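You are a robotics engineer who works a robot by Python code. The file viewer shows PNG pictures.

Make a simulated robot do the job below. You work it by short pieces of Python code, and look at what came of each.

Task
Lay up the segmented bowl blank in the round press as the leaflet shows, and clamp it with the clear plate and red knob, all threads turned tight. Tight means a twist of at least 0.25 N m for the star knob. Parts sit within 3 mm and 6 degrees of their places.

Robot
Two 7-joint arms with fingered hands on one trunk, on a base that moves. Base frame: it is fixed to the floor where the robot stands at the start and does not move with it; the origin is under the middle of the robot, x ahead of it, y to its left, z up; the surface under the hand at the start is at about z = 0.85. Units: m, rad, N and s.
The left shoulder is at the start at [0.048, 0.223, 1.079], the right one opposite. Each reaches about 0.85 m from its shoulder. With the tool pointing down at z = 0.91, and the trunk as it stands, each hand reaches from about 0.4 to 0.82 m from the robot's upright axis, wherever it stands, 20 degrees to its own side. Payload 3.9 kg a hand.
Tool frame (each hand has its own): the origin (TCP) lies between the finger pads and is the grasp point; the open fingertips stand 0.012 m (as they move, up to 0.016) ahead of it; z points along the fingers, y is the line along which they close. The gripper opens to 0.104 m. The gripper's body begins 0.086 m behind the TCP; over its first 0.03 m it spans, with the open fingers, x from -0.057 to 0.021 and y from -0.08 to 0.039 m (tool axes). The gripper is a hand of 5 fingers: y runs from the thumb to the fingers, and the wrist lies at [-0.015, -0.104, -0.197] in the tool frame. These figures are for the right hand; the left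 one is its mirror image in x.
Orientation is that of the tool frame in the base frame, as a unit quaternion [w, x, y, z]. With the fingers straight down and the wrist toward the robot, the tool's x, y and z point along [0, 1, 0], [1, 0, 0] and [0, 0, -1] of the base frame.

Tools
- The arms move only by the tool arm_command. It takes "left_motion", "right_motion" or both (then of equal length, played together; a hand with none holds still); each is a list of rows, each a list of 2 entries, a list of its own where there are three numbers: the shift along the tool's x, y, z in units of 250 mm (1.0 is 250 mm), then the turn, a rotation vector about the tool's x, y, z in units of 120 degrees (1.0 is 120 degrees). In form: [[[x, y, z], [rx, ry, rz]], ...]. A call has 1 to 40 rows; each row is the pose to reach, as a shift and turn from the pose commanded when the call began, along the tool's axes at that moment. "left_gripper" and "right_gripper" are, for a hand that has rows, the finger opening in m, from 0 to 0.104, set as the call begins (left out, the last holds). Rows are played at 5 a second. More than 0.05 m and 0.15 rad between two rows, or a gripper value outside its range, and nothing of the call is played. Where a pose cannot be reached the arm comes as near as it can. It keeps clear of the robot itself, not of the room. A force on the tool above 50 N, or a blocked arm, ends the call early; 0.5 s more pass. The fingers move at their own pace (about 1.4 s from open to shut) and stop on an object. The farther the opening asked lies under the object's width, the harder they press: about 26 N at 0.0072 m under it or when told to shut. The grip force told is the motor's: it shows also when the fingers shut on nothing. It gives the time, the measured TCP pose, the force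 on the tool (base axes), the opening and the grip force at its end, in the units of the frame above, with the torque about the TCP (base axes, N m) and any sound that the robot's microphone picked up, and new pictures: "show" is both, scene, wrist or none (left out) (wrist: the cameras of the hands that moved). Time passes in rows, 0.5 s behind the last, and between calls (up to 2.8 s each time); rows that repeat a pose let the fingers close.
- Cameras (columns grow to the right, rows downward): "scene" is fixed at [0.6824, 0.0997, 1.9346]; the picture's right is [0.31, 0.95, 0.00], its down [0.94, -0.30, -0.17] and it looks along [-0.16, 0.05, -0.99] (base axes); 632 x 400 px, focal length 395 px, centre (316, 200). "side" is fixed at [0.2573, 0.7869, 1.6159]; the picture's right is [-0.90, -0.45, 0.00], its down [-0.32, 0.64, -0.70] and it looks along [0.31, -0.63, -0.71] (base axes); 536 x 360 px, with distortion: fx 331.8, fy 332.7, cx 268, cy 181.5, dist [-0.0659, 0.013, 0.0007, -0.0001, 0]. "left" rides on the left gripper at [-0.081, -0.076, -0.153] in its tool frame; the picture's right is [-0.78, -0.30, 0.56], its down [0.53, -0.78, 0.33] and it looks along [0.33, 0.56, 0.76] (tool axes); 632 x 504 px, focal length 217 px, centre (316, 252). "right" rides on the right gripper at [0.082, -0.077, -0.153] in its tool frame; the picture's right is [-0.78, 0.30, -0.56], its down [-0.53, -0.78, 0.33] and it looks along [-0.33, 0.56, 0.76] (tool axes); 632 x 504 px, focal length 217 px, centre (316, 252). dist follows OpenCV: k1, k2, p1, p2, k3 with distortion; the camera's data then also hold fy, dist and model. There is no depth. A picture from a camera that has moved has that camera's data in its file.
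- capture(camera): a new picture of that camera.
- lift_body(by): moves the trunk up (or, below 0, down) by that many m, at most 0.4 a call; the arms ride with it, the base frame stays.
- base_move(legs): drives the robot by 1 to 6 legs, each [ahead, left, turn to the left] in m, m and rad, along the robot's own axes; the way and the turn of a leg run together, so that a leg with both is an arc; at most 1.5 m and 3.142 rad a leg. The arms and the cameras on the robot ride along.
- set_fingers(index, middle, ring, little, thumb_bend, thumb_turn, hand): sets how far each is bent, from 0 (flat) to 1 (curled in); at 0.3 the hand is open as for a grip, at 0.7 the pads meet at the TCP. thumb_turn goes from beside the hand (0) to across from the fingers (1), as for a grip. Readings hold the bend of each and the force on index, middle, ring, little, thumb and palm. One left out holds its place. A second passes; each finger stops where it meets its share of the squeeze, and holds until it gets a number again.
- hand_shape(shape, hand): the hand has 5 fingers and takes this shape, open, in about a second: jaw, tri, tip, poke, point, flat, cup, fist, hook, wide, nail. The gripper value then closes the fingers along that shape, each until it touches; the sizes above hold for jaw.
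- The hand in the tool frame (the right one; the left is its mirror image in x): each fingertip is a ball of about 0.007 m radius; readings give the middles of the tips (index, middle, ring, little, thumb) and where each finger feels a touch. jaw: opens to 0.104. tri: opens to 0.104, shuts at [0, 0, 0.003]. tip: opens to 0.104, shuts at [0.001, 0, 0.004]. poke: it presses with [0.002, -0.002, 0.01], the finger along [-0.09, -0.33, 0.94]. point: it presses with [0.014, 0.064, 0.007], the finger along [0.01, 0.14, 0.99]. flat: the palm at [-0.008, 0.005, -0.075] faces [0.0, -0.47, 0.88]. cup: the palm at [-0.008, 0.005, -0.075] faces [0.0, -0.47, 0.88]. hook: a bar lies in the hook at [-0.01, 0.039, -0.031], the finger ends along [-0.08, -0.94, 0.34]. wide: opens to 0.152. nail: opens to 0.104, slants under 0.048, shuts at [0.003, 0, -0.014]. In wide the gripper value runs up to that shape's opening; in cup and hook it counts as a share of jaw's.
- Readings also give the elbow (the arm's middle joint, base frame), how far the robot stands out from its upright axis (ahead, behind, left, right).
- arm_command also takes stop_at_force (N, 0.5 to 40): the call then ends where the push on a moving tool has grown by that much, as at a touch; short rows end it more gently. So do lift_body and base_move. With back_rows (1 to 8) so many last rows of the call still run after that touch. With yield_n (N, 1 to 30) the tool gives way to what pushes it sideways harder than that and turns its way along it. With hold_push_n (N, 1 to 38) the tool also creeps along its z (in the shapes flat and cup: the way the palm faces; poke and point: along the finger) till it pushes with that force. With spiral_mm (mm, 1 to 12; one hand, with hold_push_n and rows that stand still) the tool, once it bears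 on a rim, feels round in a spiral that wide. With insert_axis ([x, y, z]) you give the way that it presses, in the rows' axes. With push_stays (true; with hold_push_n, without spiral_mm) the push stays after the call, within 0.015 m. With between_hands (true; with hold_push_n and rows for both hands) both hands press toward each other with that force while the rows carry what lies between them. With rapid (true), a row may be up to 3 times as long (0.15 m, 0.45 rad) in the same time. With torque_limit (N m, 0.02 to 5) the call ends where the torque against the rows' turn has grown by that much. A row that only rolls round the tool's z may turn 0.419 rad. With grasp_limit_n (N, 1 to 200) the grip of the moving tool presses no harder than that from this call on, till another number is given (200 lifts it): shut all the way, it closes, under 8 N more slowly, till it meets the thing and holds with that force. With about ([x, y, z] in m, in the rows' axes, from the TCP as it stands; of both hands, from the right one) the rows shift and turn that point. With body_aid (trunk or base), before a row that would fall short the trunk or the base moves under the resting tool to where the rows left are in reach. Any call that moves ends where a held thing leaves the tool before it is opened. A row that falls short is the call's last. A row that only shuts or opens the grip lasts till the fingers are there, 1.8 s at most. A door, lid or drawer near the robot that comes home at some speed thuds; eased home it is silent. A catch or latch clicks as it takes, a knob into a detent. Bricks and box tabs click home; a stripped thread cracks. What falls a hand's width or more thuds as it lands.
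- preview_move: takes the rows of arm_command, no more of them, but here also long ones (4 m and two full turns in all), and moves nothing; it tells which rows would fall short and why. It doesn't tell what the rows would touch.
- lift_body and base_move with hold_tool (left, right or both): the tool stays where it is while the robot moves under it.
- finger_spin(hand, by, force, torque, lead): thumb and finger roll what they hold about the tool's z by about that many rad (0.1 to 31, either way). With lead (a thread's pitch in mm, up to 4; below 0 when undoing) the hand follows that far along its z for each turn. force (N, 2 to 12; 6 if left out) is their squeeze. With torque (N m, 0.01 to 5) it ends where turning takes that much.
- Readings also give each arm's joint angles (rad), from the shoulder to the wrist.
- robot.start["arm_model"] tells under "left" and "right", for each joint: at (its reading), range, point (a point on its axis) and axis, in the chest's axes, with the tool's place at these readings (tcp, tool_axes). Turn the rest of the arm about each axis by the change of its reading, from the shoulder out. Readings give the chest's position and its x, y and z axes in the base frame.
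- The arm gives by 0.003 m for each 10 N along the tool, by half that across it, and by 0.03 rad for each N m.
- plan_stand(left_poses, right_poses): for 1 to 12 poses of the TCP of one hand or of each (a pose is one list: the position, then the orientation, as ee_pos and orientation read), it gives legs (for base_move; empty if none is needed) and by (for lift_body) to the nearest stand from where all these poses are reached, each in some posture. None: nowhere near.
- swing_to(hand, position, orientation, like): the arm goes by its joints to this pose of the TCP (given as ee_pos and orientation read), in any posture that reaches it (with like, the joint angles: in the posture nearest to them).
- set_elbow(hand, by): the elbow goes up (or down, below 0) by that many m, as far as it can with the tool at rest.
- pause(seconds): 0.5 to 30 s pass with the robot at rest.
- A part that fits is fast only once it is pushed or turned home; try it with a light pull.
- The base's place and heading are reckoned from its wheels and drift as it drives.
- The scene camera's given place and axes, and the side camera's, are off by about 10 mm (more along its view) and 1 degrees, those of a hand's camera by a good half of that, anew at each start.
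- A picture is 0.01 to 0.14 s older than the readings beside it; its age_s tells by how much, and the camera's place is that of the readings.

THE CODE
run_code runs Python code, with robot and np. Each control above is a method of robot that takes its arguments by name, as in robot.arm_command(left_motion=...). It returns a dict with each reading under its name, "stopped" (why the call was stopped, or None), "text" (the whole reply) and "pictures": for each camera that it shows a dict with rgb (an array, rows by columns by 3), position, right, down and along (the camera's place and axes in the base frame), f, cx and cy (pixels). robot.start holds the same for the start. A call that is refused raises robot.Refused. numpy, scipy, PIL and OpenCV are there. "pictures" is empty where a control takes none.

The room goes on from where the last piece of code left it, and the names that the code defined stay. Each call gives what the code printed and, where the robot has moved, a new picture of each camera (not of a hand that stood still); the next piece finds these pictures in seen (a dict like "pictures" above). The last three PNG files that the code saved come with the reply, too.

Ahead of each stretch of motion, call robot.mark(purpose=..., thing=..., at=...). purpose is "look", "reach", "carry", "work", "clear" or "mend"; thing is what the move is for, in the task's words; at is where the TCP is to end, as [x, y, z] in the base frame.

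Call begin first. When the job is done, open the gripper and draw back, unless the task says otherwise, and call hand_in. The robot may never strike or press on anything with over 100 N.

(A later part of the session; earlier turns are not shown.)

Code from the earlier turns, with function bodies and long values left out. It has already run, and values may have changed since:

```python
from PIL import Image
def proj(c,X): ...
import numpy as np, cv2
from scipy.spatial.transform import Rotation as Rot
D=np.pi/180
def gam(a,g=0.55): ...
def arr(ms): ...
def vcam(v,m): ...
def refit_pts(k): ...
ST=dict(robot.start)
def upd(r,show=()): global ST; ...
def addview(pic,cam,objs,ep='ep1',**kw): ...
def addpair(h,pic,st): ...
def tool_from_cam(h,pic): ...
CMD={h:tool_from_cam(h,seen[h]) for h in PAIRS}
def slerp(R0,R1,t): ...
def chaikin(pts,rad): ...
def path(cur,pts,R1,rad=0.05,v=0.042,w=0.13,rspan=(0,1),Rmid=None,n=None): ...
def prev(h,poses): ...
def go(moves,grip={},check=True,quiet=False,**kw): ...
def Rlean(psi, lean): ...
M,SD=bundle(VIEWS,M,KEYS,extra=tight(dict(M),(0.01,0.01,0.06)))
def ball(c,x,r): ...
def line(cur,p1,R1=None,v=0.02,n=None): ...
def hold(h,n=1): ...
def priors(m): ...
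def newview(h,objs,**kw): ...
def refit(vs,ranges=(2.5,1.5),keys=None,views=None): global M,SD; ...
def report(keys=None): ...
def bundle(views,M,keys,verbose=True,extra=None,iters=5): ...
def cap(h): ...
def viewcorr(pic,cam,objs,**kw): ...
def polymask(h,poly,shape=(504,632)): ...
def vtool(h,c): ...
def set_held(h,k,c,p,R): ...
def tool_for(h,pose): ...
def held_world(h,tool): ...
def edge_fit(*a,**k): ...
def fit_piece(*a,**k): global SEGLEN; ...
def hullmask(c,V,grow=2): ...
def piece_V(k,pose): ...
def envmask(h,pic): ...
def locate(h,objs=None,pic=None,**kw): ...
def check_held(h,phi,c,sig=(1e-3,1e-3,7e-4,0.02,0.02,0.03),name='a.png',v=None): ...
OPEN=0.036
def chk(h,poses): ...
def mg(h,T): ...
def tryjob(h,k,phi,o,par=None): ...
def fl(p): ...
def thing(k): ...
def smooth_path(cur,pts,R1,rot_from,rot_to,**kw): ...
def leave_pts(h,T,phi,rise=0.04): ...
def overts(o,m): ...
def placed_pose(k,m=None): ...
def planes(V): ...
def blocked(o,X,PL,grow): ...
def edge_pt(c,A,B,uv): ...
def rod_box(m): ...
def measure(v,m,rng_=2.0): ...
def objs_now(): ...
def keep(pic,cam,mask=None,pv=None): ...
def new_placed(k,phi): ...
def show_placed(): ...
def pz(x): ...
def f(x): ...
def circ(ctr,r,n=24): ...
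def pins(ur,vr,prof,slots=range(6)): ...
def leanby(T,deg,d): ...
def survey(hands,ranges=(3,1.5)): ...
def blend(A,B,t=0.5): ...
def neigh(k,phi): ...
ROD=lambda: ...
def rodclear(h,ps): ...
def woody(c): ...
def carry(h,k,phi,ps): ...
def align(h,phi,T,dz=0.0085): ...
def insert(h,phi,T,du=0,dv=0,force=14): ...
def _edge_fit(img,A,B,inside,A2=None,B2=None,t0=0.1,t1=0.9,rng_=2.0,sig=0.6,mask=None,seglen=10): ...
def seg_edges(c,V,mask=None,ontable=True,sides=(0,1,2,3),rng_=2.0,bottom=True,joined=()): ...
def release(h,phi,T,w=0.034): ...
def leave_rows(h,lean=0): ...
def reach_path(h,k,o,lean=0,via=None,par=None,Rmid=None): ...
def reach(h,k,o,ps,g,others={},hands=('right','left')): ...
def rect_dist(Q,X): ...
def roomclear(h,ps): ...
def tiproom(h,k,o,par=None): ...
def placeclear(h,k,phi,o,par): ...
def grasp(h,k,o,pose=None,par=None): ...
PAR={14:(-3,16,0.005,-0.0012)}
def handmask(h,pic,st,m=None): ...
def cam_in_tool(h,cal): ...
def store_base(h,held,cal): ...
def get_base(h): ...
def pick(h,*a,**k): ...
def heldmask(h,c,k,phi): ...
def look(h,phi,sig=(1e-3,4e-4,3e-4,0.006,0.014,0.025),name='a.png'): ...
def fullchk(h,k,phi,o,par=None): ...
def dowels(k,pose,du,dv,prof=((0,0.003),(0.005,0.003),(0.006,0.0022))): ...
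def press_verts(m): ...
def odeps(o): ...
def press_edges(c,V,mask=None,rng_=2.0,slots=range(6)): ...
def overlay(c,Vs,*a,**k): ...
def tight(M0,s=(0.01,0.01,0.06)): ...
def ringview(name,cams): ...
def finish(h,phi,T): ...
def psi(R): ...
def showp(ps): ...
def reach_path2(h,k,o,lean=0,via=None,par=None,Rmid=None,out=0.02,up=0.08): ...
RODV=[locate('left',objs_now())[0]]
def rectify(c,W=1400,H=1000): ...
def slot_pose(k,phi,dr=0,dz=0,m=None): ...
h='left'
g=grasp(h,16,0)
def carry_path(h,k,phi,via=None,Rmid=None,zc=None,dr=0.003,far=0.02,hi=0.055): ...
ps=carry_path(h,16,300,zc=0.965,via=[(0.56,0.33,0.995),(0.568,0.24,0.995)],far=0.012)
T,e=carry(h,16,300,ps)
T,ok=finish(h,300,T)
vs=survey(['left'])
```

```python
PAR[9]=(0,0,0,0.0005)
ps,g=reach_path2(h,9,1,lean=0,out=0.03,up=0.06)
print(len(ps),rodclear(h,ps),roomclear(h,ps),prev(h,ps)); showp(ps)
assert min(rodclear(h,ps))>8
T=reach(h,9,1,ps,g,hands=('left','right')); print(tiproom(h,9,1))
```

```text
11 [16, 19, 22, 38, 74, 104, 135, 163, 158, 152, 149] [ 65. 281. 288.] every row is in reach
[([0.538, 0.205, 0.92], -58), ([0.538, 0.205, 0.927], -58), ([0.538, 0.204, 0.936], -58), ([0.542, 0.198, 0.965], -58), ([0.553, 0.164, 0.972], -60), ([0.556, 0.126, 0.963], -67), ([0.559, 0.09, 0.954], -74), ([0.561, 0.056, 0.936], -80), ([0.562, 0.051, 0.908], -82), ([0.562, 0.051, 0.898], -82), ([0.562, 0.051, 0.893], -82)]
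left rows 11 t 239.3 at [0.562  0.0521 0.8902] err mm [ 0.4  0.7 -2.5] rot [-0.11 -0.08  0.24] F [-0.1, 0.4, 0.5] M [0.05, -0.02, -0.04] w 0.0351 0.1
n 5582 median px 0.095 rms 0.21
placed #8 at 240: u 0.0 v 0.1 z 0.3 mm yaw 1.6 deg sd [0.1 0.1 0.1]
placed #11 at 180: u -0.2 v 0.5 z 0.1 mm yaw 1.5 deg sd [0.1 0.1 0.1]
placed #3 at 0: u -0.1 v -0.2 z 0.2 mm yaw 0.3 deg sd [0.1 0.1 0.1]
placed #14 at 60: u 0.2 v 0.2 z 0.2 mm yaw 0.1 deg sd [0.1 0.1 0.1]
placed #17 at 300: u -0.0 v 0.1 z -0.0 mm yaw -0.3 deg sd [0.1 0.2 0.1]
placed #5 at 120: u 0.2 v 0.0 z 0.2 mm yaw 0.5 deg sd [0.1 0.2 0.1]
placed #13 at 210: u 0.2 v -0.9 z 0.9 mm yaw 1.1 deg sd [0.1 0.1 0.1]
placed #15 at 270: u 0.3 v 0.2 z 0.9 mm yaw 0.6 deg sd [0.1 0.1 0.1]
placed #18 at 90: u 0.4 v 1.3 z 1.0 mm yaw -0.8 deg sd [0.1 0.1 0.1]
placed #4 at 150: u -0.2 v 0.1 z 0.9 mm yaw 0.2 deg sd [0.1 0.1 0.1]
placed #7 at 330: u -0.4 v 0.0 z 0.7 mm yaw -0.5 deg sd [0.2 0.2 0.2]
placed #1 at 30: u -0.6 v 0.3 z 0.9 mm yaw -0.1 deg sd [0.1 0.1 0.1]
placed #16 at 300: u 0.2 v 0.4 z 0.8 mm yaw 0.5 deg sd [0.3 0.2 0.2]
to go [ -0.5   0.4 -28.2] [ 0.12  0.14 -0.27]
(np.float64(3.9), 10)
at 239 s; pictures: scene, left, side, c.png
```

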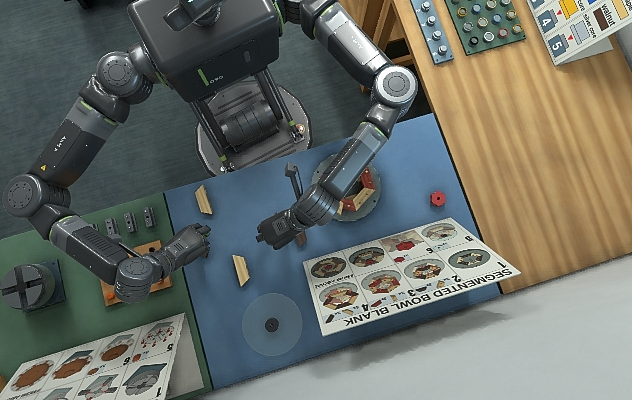

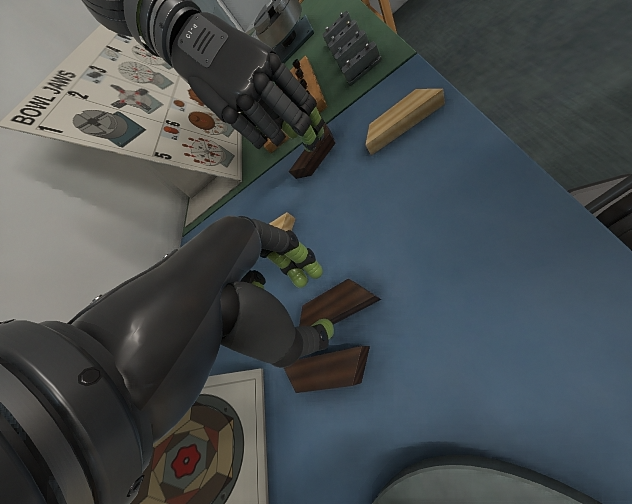

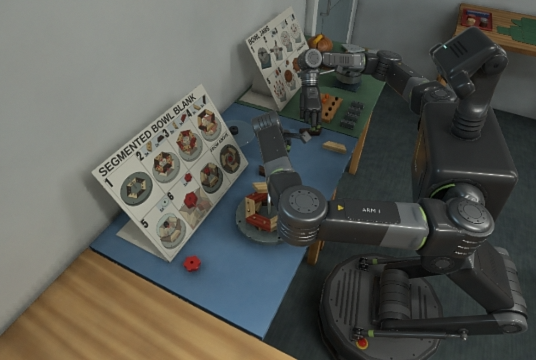

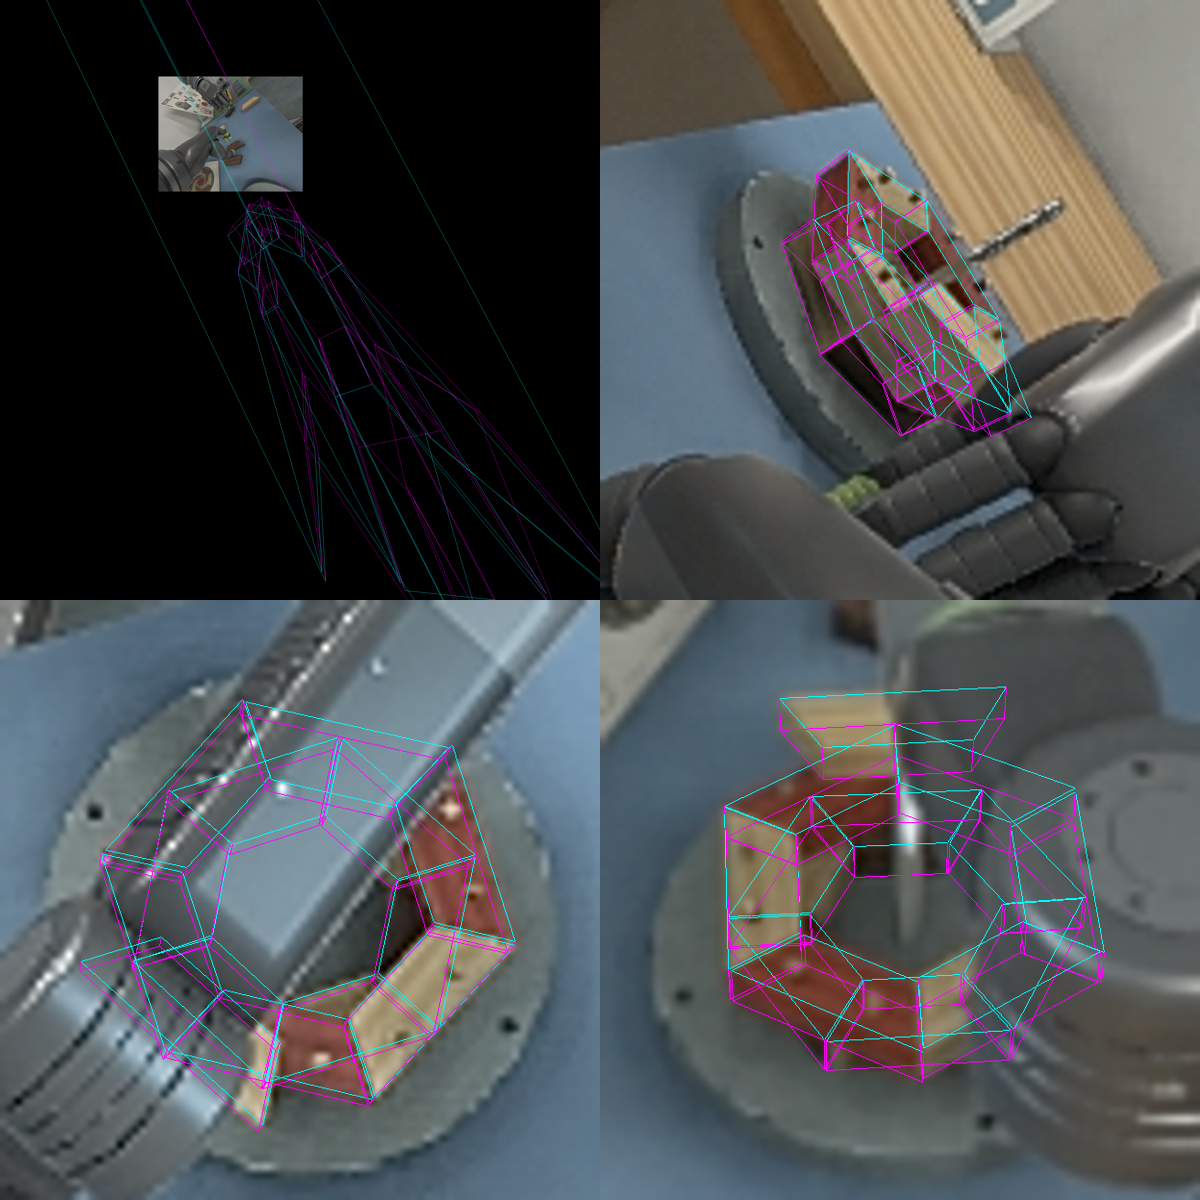

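```python
def armrod(h):
    el=np.array(ST[h+'_elbow']); wr=CMD[h][0]+CMD[h][1]@[0.015 if h=='left' else -0.015,-0.104,-0.197]; S=el+np.linspace(0,1,50)[:,None]*(wr-el)
    return el,round(np.linalg.norm(S-np.r_[ROD(),0.96],axis=1).min(),3)
print(armrod(h)); assert armrod(h)[1]>0.10
pick(h,9,1,T); print(armrod(h))
ps=carry_path(h,9,120,zc=0.965,via=[(0.46,0.20,0.995),(0.445,0.28,0.995)],far=0.014)
print(len(ps),rodclear(h,ps),roomclear(h,ps),prev(h,ps)); showp(ps)
```

```text
(array([0.3667, 0.3915, 1.0871]), np.float64(0.131))
left rows 6 t 241.2 at [0.5616 0.0518 0.8634] err mm [-0.   0.4 -0.3] rot [-0.19 -0.03  0.42] F [0.0, -0.8, 0.0] M [-0.04, 0.01, -0.01] w 0.0351 0.0
cam fit n 58 press 0 med px 0.07 corr [ 0.2  0.1 -0.2 -0.9 -1.7  2.6] sd [0.18 0.24 0.12]
grasp error mm (tool) [ 0.3 -0.6  0. ]
  >> left_mean force: [0.11, -0.1, 0.11]
  >> right_mean force: [0.07, 0.16, 0.07]
w 0.0206 [7.2, 5.5, 0.1, 0.0, 12.9, 0.0] [[-0.0091, 0.0104, 0.0038], [0.009, 0.0117, 0.0045], None, None, [0.0007, -0.0142, 0.0031]] F [0.11, -0.1, 0.11]
cam fit n 54 press 0 med px 0.07 corr [ 0.2  0.5  0.2 -0.2 -1.5  2.6] sd [0.18 0.29 0.13]
piece fit n 23 rms px 0.14 d mm [ 1.14 -0.68  0.01] deg [-0.12 -0.04 -1.72] sd [0.13 0.15 0.2 ] [0.44 0.5  0.29]
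held 9 origin in tool mm [ 0. -2. 13.]
(array([0.3672, 0.3923, 1.0706]), np.float64(0.107))
16 [140, 154, 164, 149, 119, 92, 62, 33, 30, 37, 38, 35, 26, 22, 19, 18] [ 60. 276. 288.] every row is in reach
[([0.562, 0.052, 0.873], -82), ([0.562, 0.052, 0.902], -82), ([0.56, 0.054, 0.941], -80), ([0.546, 0.075, 0.968], -77), ([0.524, 0.107, 0.976], -75), ([0.503, 0.138, 0.982], -72), ([0.481, 0.17, 0.989], -69), ([0.463, 0.204, 0.993], -66), ([0.452, 0.241, 0.995], -63), ([0.45, 0.279, 0.991], -60), ([0.463, 0.312, 0.977], -58), ([0.472, 0.32, 0.953], -58), ([0.473, 0.317, 0.944], -58), ([0.474, 0.316, 0.938], -58), ([0.475, 0.315, 0.933], -58), ([0.475, 0.315, 0.932], -58)]
at 242 s; pictures: scene, left, side, b.png
```

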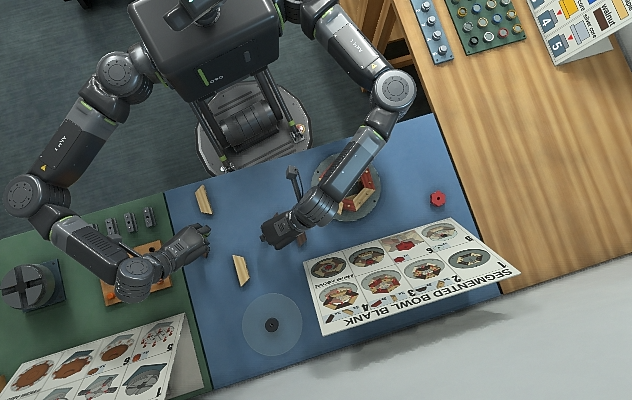

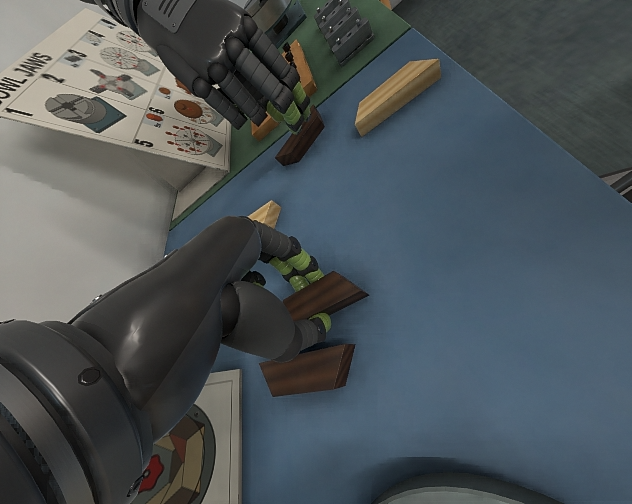

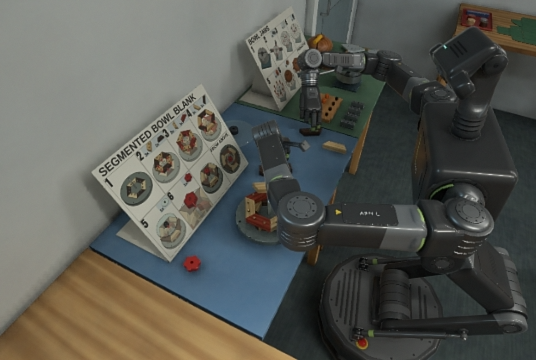

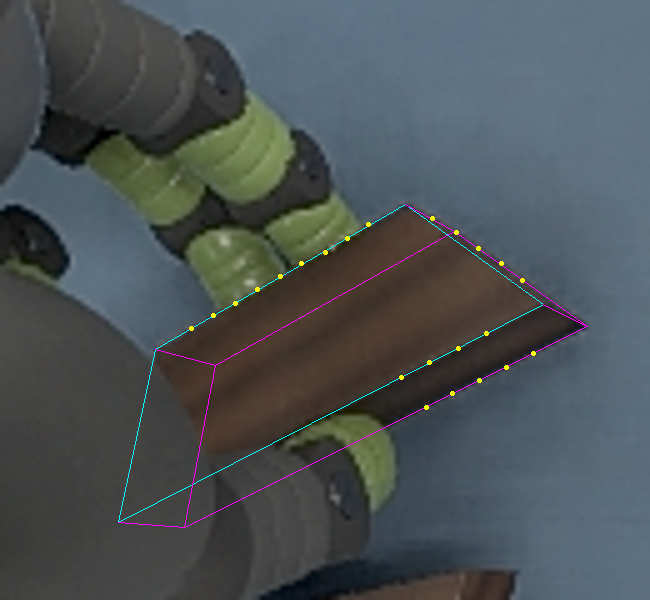

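```python
T,e=carry(h,9,120,ps)
assert np.abs(e[:2]-[0.003,0]).max()<0.003
T,ok=finish(h,120,T)
```

```text
left rows 16 t 246.2 at [0.4748 0.3152 0.9314] err mm [ 0.   0.3 -0.2] rot [ 0.18 -0.02 -0.08] F [1.1, -0.7, 0.1] M [-0.01, -0.01, 0.0] w 0.018 16.3
cam fit n 99 press 4 med px 0.16 corr [-0.4 -0.4  0.5 -0.3 -2.   1.1] sd [0.19 0.13 0.24]
piece fit n 22 rms px 0.13 d mm [ 0.13  0.05 -0.01] deg [-0.08 -0.11  0.18] sd [0.17 0.14 0.28] [0.33 0.52 0.31]
piece vs slot (u,v,z) mm [ 2.77 -0.78 15.08] [-0.32 -0.24  0.1 ]
held 9 origin in tool mm [ 0.  -2.1 13. ]
left rows 4 t 247.3 at [0.4769 0.3126 0.9252] err mm [0.7 0.1 0.1] rot [-0.17  0.1   0.13] F [-0.2, -0.4, -1.1] M [-0.02, 0.0, 0.01] w 0.018 16.4
[8.8, 6.8, 0.0, 0.0, 15.5, 0.0] [[-0.0092, 0.0113, 0.0041], [0.0078, 0.0108, 0.0042], None, None, [-0.0006, -0.0151, 0.0025]]
cam fit n 93 press 4 med px 0.14 corr [ 0.3  0.1 -0.8 -0.  -1.   1.6] sd [0.19 0.13 0.23]
piece fit n 22 rms px 0.13 d mm [ 0.12  0.06 -0.03] deg [-0.09 -0.09  0.13] sd [0.17 0.14 0.28] [0.33 0.51 0.3 ]
piece vs slot (u,v,z) mm [ 0.7  -0.41  9.13] [0.07 0.11 0.04]
held 9 origin in tool mm [ 0.  -2.1 13. ]
left rows 7 t 248.8 at [0.4751 0.3127 0.9174] err mm [-1.   0.2  2. ] rot [-0.23 -0.06  0.15] F [0.2, 1.5, 3.4] M [-0.02, 0.04, 0.01] w 0.018 15.9
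[8.9, 6.8, 0.1, 0.1, 16.7, 0.0] [[-0.0091, 0.011, 0.0042], [0.0081, 0.0112, 0.0038], None, None, [0.0, -0.0144, 0.003]] F slot [ 1.2013 -0.9202  3.4   ]
cam fit n 94 press 4 med px 0.19 corr [-0.8  0.   0.9 -0.6  1.4  1.7] sd [0.2  0.12 0.25]
piece fit n 22 rms px 0.15 d mm [0.23 0.16 0.25] deg [-0.3   0.16  0.65] sd [0.27 0.2  0.49] [0.9  0.57 0.42]
piece vs slot (u,v,z) mm [0.6  0.05 0.65] [-0.14  0.38  0.59]
held 9 origin in tool mm [-0.1 -2.2 12.7]
open 0.0345 [0.0, 0.0, 0.0, 0.0, 0.1, 0.0] None F [-0.2, 0.4, 0.4]
cam fit n 96 press 4 med px 0.16 corr [-0.   0.   0.9 -0.3 -0.2  0.8] sd [0.19 0.12 0.22]
piece fit n 22 rms px 0.14 d mm [-0.33 -0.37  0.34] deg [0.05 0.67 0.89] sd [0.3  0.22 0.55] [1.16 0.57 0.5 ]
tips in piece [[-24.8, 9.2, 7.7], [-26.2, -9.4, 7.1], [23.4, 1.1, 8.6]] dy -1.4
at 251 s; pictures: scene, left, side, a.png
```

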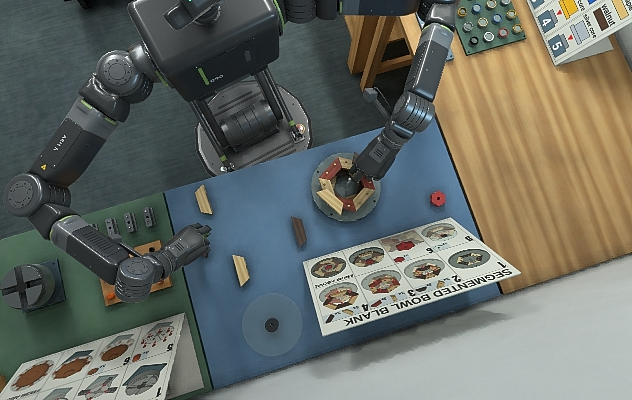

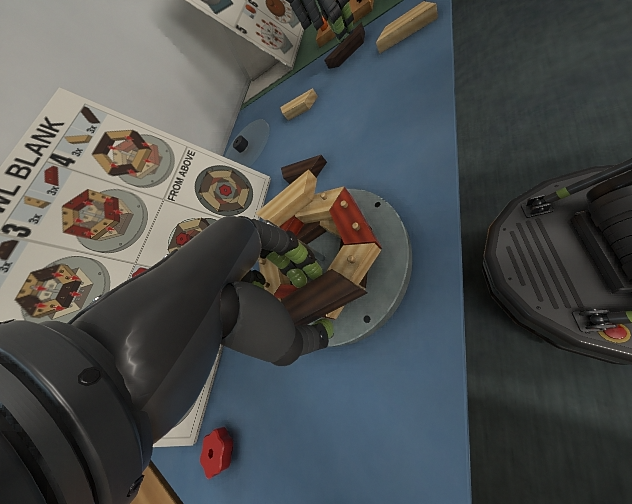

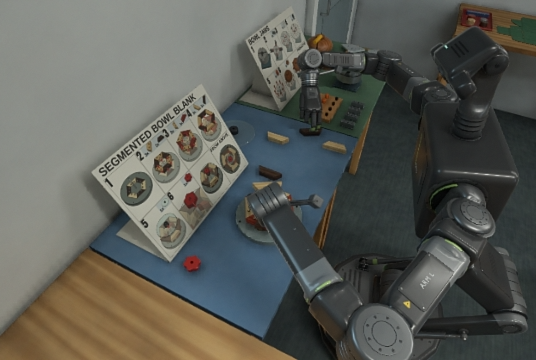

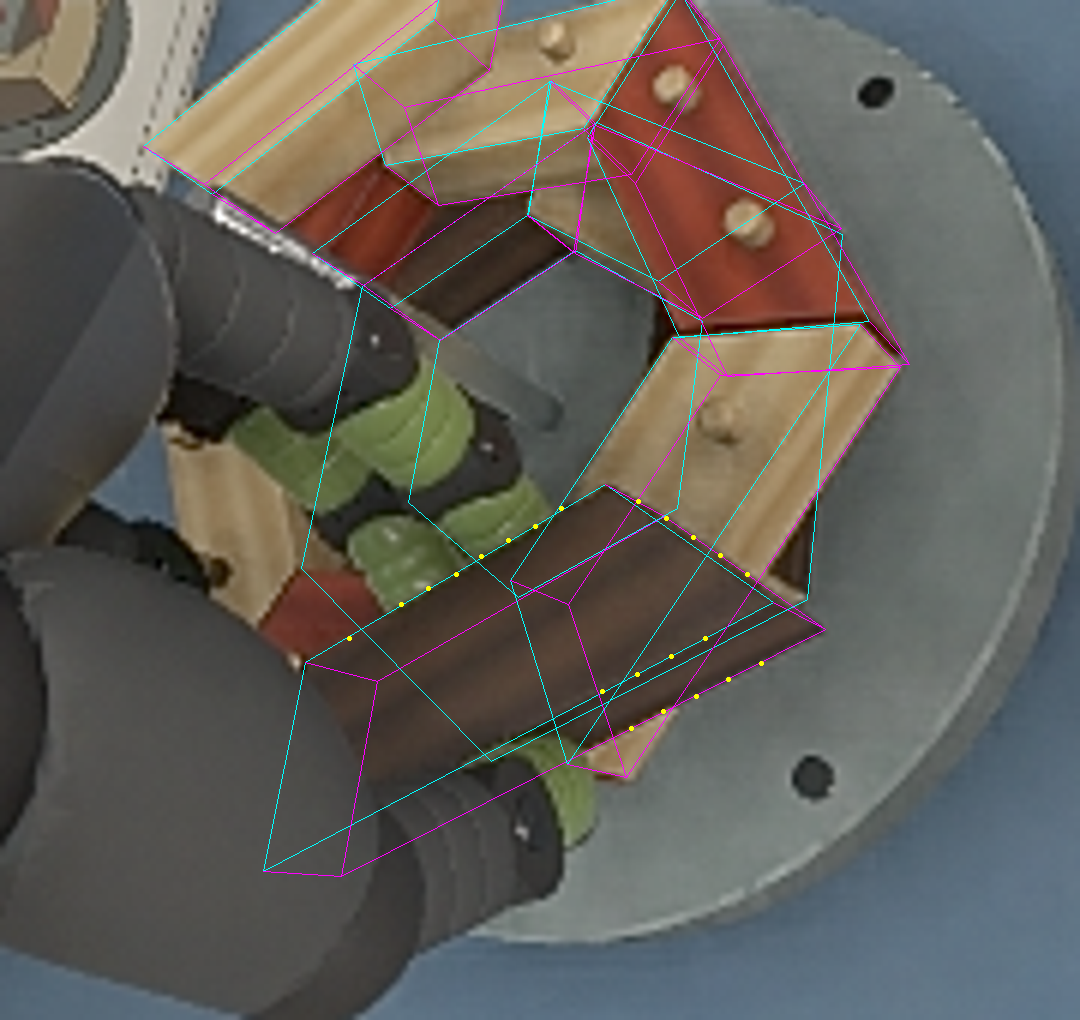

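```python
KNOBV=[locate(h,objs_now())[0]]
ps,g=reach_path2(h,10,0,lean=3,via=[(0.505,0.265,1.005),(0.56,0.17,0.99)],out=0.006,up=0.075)
print(len(ps),rodclear(h,ps),roomclear(h,ps),prev(h,ps),tiproom(h,10,0)); showp(ps)
assert min(rodclear(h,ps))>8
T=reach(h,10,0,ps,g,hands=('left',)); print(armrod(h)); assert armrod(h)[1]>0.10
pick(h,10,0,T)
ps=carry_path(h,10,0,zc=0.965,via=[(0.595,0.17,0.975)],far=0.014)
print(len(ps),rodclear(h,ps),roomclear(h,ps),prev(h,ps)); showp(ps)
```

```text
cam fit n 103 press 4 med px 0.16 corr [-0.   0.   0.7 -0.4 -0.3  0.8] sd [0.18 0.12 0.2 ]
14 [15, 18, 22, 33, 34, 34, 30, 50, 81, 107, 125, 105, 97, 93] [ 39. 321. 249.] every row is in reach (np.float64(121.9), 12)
[([0.475, 0.314, 0.92], -58), ([0.475, 0.314, 0.927], -58), ([0.475, 0.315, 0.936], -58), ([0.474, 0.316, 0.966], -58), ([0.483, 0.301, 0.995], -60), ([0.503, 0.267, 1.002], -64), ([0.523, 0.233, 1.0], -69), ([0.543, 0.199, 0.995], -75), ([0.561, 0.165, 0.985], -81), ([0.573, 0.133, 0.964], -87), ([0.582, 0.107, 0.937], -91), ([0.583, 0.104, 0.908], -93), ([0.583, 0.104, 0.898], -93), ([0.583, 0.104, 0.893], -93)]
left rows 14 t 253.8 at [0.5823 0.1033 0.8909] err mm [-0.7 -0.6 -1.8] rot [ 0.04  0.23 -0.13] F [0.5, 0.4, 0.6] M [-0.03, 0.01, 0.04] w 0.0356 0.1
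n 5682 median px 0.095 rms 0.211
placed #8 at 240: u 0.0 v 0.1 z 0.3 mm yaw 1.4 deg sd [0.1 0.1 0.1]
placed #11 at 180: u -0.2 v 0.5 z 0.1 mm yaw 1.5 deg sd [0.  0.1 0.1]
placed #3 at 0: u -0.1 v -0.2 z 0.2 mm yaw 0.3 deg sd [0.1 0.1 0.1]
placed #14 at 60: u 0.2 v 0.2 z 0.2 mm yaw 0.1 deg sd [0.1 0.1 0.1]
placed #17 at 300: u -0.0 v -0.0 z -0.0 mm yaw 0.2 deg sd [0.1 0.2 0.1]
placed #5 at 120: u 0.3 v 0.0 z 0.2 mm yaw 0.5 deg sd [0.1 0.2 0.1]
placed #13 at 210: u 0.2 v -0.9 z 1.0 mm yaw 1.1 deg sd [0.1 0.1 0.1]
placed #15 at 270: u 0.2 v 0.2 z 0.9 mm yaw 1.0 deg sd [0.1 0.1 0.1]
placed #18 at 90: u 0.4 v 1.3 z 1.0 mm yaw -0.8 deg sd [0.1 0.1 0.1]
placed #4 at 150: u -0.2 v 0.1 z 0.9 mm yaw 0.1 deg sd [0.1 0.1 0.1]
placed #7 at 330: u -0.4 v 0.0 z 0.7 mm yaw -0.5 deg sd [0.2 0.2 0.2]
placed #1 at 30: u -0.6 v 0.3 z 0.9 mm yaw -0.1 deg sd [0.1 0.1 0.1]
placed #16 at 300: u 0.2 v 0.0 z 0.9 mm yaw 0.6 deg sd [0.1 0.1 0.1]
placed #9 at 120: u -0.7 v 0.3 z 0.2 mm yaw -0.5 deg sd [0.9 1.1 0.9]
to go [  1.    0.4 -28.7] [-0.06 -0.16  0.18]
(array([0.3652, 0.3955, 1.0851]), np.float64(0.129))
left rows 6 t 255.7 at [0.5831 0.1046 0.8627] err mm [ 0.   0.7 -1. ] rot [-0.08  0.3  -0.02] F [0.4, -0.4, 0.3] M [0.0, 0.01, 0.03] w 0.0356 0.1
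cam fit n 64 press 0 med px 0.13 corr [-0.2 -1.2 -0.5 -2.7 -1.1  3.9] sd [0.07 0.07 0.04]
grasp error mm (tool) [-0.2 -0.3  0. ]
  >> left_mean force: [-0.2, -0.03, 0.11]
  >> right_mean force: [-0.03, 0.07, -0.02]
w 0.0215 [6.9, 7.2, 0.0, 0.0, 13.9, 0.1] [[-0.0079, 0.0133, 0.0043], [0.0091, 0.0118, 0.0026], None, None, [0.0005, -0.013, 0.003]] F [-0.2, -0.03, 0.11]
cam fit n 56 press 0 med px 0.11 corr [ 0.2 -1.3 -0.1 -3.  -1.4  4.7] sd [0.07 0.08 0.04]
piece fit n 28 rms px 0.27 d mm [1.29 0.23 0.08] deg [0.38 0.11 0.63] sd [0.15 0.16 0.19] [0.39 0.56 0.37]
held 10 origin in tool mm [ 0.7  0.4 13.1]
19 [80, 102, 123, 125, 124, 121, 113, 105, 97, 88, 80, 70, 60, 49, 36, 28, 25, 23, 22] [ 32. 318. 249.] every row is in reach
[([0.583, 0.104, 0.874], -93), ([0.583, 0.104, 0.903], -91), ([0.583, 0.104, 0.924], -84), ([0.583, 0.106, 0.94], -77), ([0.584, 0.112, 0.954], -69), ([0.586, 0.122, 0.964], -62), ([0.588, 0.134, 0.969], -55), ([0.59, 0.147, 0.971], -47), ([0.592, 0.16, 0.973], -40), ([0.592, 0.174, 0.973], -32), ([0.591, 0.188, 0.974], -25), ([0.59, 0.203, 0.974], -18), ([0.588, 0.219, 0.973], -10), ([0.584, 0.239, 0.971], -3), ([0.577, 0.259, 0.959], -1), ([0.574, 0.259, 0.95], -1), ([0.572, 0.259, 0.944], -1), ([0.571, 0.259, 0.94], -1), ([0.571, 0.259, 0.938], -1)]
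at 257 s; pictures: scene, left, side, c.png, b.png
```

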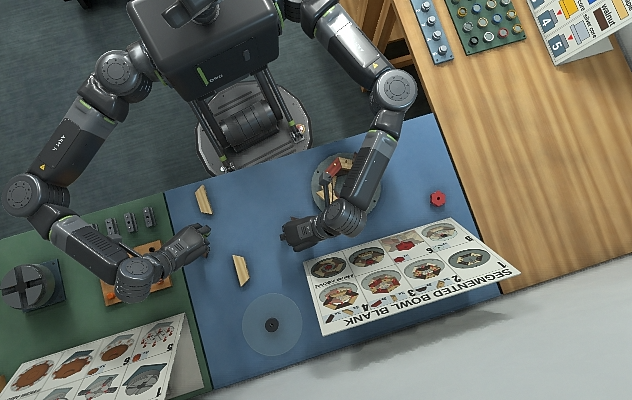

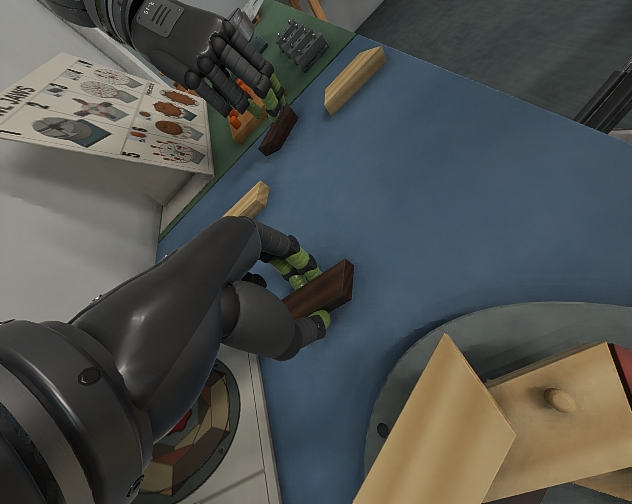

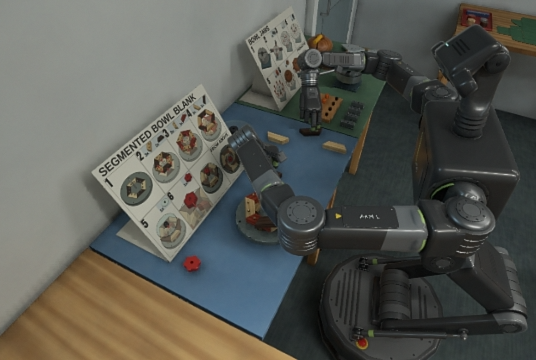

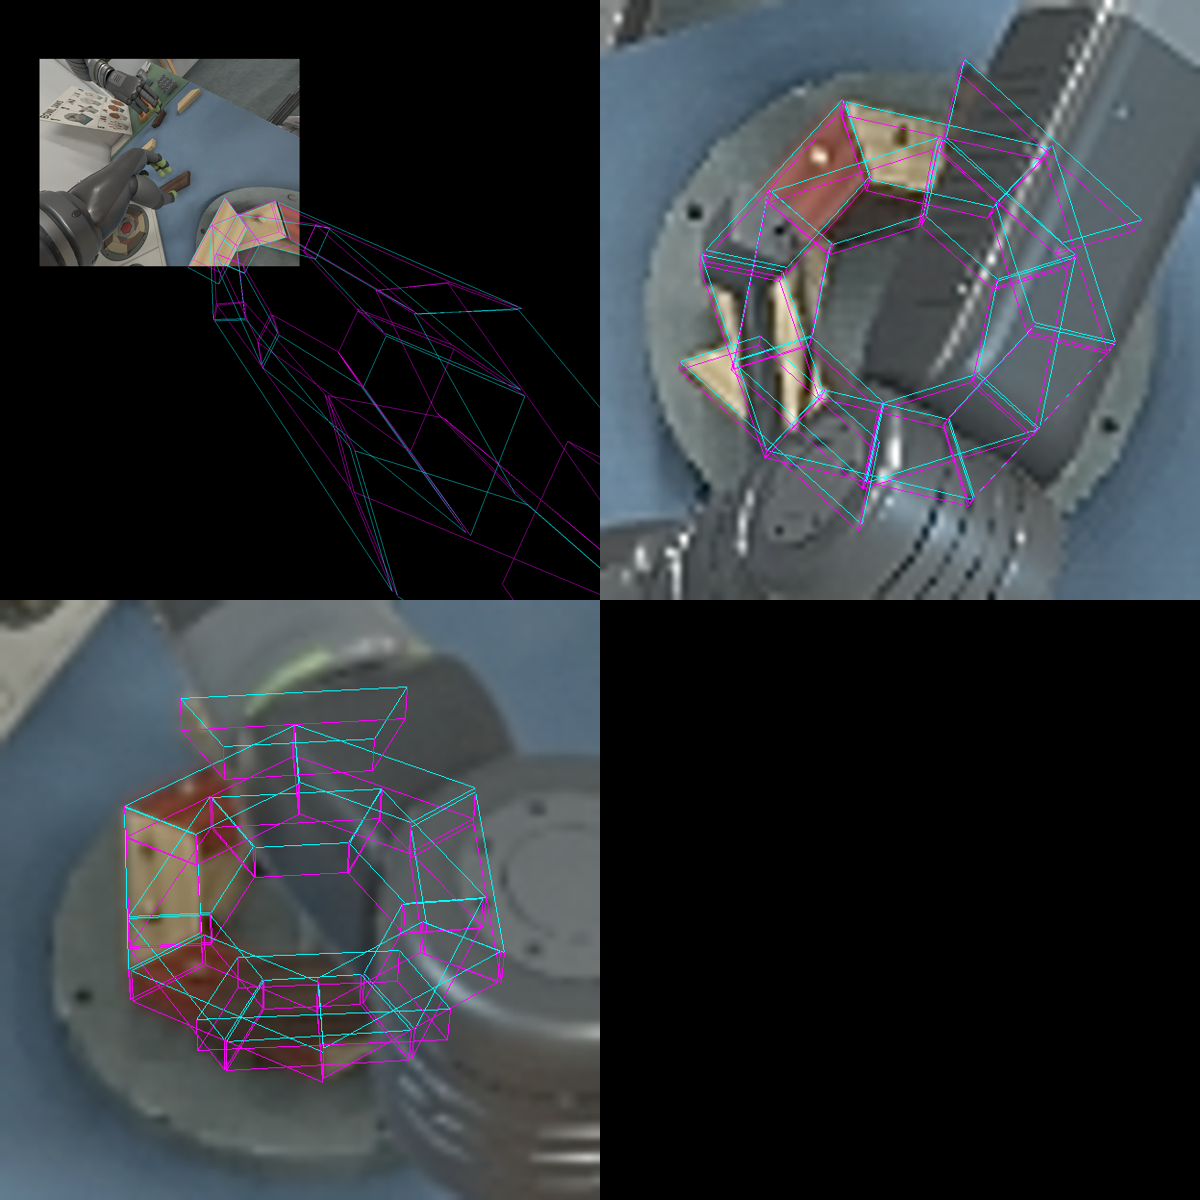

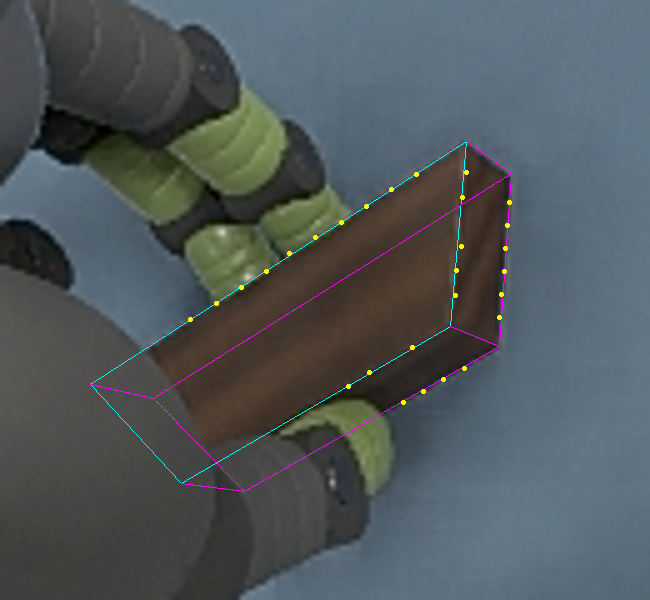

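```python
T,e=carry(h,10,0,ps)
assert np.abs(e[:2]-[0.003,0]).max()<0.003
T,ok=finish(h,0,T)
```

```text
left rows 19 t 261.5 at [0.5722 0.2595 0.9364] err mm [ 1.5  0.2 -1.3] rot [-0.13 -0.05 -0.13] F [0.2, 0.1, -1.0] M [0.01, 0.04, 0.01] w 0.0214 16.3
cam fit n 123 press 4 med px 0.30 corr [-0.2 -0.6 -0.6 -2.6  3.4  0.3] sd [0.18 0.16 0.14]
piece fit n 25 rms px 0.17 d mm [-0.12  0.33  0.08] deg [ 0.04 -0.01 -1.28] sd [0.18 0.15 0.28] [0.31 0.65 0.3 ]
piece vs slot (u,v,z) mm [ 3.95 -0.05 20.08] [-0.18  0.16 -1.41]
held 10 origin in tool mm [ 1.1  0.3 13. ]
left rows 5 t 262.9 at [0.5684 0.2596 0.9243] err mm [ 0.2  0.6 -0.8] rot [ 0.35 -0.16 -0.04] F [0.3, -0.6, 0.5] M [-0.03, -0.01, 0.03] w 0.0214 16.1
[6.7, 7.3, 0.0, 0.0, 14.0, 0.0] [[-0.0075, 0.0134, 0.0041], [0.0093, 0.0126, 0.0026], None, None, [0.0001, -0.0127, 0.0035]]
cam fit n 116 press 2 med px 0.29 corr [-0.3 -0.4 -0.8  2.   1.2  2.2] sd [0.27 0.2  0.19]
piece fit n 23 rms px 0.28 d mm [-0.14  0.15  0.09] deg [-0.05  0.32 -1.33] sd [0.19 0.19 0.29] [0.32 0.72 0.31]
piece vs slot (u,v,z) mm [ 0.85 -0.1   8.55] [ 0.23  0.17 -0.28]
held 10 origin in tool mm [ 0.9  0.3 13. ]
left rows 7 t 264.7 at [0.5687 0.2601 0.9149] err mm [ 0.5  1.  -0.6] rot [-0.37 -0.06  0.47] F [0.9, 0.0, 0.8] M [0.01, -0.01, -0.01] w 0.0215 16.0
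[7.4, 6.5, 0.0, 0.1, 13.8, 0.1] [[-0.0091, 0.0119, 0.0044], [0.0089, 0.0127, 0.0028], None, None, [-0.0001, -0.0144, 0.0026]] F slot [0.9    0.0022 0.8   ]
cam fit n 105 press 2 med px 0.27 corr [-0.5 -0.1 -0.8  0.3  4.6  2.7] sd [0.23 0.18 0.17]
piece fit n 16 rms px 0.17 d mm [-0.39 -0.21 -0.04] deg [ 0.6  -0.25 -1.41] sd [0.33 0.36 0.55] [0.97 0.97 0.58]
piece vs slot (u,v,z) mm [ 0.37  0.1  -1.39] [ 0.16 -0.45  0.18]
held 10 origin in tool mm [ 0.6  0.1 13.2]
at 265 s; pictures: scene, left, side, a.png
```

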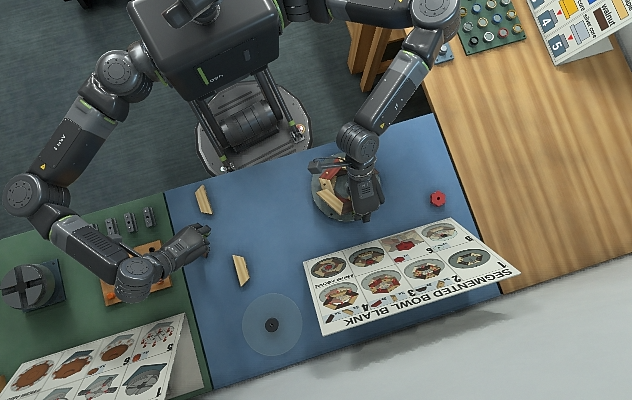

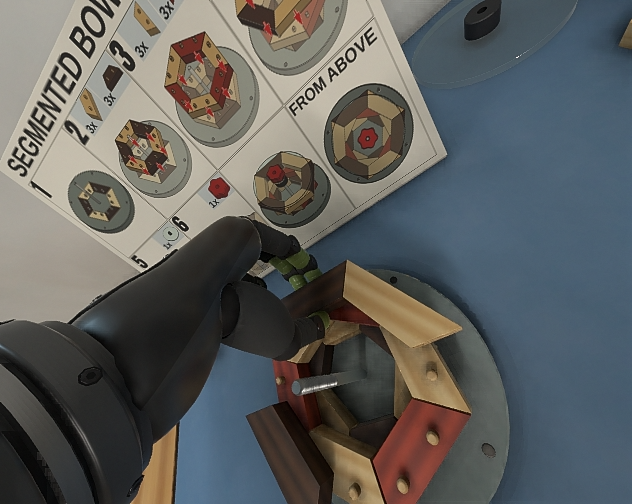

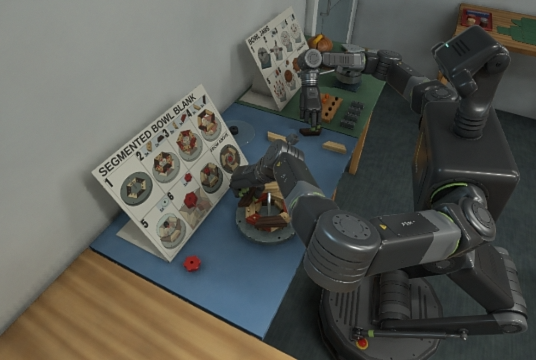

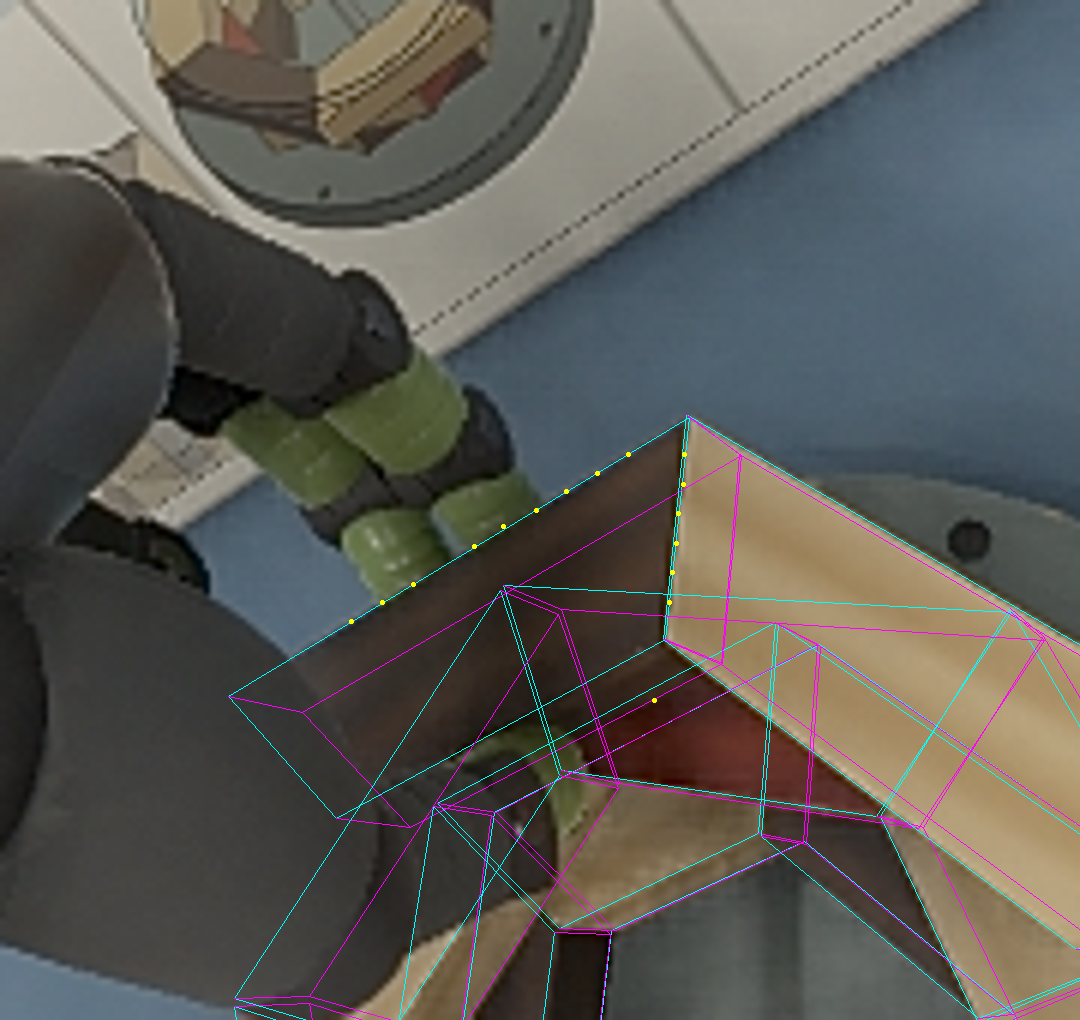

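```python
T=release(h,0,T)
RODV.append(locate(h,objs_now())[0])
sc=addview(cap('scene'),'scene',[]); sd=addview(cap('side'),'side',[])
cS,cD=vcam(sc,M),vcam(sd,M)
K0=np.array([0.613,0.49,0.862])
ims=[]
for c in [KNOBV[0],RODV[0],cS,cD]:
    u=proj(c,K0); dist=np.linalg.norm(K0-c['position']); r_=int(0.04/dist*c['f']*1.3)+2
    box=(int(u[0])-r_,int(u[1])-r_,int(u[0])+r_,int(u[1])+r_); print(box)
    ims.append(np.array(Image.fromarray(gam(c['rgb'],0.7)).crop(box).resize((600,600),Image.BICUBIC)))
Image.fromarray(np.vstack([np.hstack(ims[:2]),np.hstack(ims[2:])])).save('b.png')
```

```text
>> left_mean force: [0.16, 0.02, 0.25]
  >> right_mean force: [-0.04, 0.11, -0.13]
open 0.0356 [0.1, 0.0, 0.0, 0.1, 0.1, 0.0] None F [-0.3, -0.1, 0.4]
cam fit n 103 press 0 med px 0.31 corr [-0.1 -0.1 -0.6  1.6  2.3  1. ] sd [0.27 0.2  0.19]
piece fit n 16 rms px 0.14 d mm [-0.56 -0.05 -0.23] deg [ 0.3  -0.67  0.3 ] sd [0.37 0.43 0.63] [1.28 1.28 0.74]
tips in piece [[25.2, -9.3, 7.5], [24.7, 8.3, 6.7], [-24.8, -1.0, 8.4]] dy 0.9
cam fit n 107 press 0 med px 0.31 corr [-0.3  0.1 -0.8  3.   2.5 -0.3] sd [0.25 0.19 0.17]
(184, 418, 250, 484)
(183, 419, 243, 479)
(417, 179, 457, 219)
(170, 243, 212, 285)
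at 266 s; pictures: scene, left, side, b.png
```

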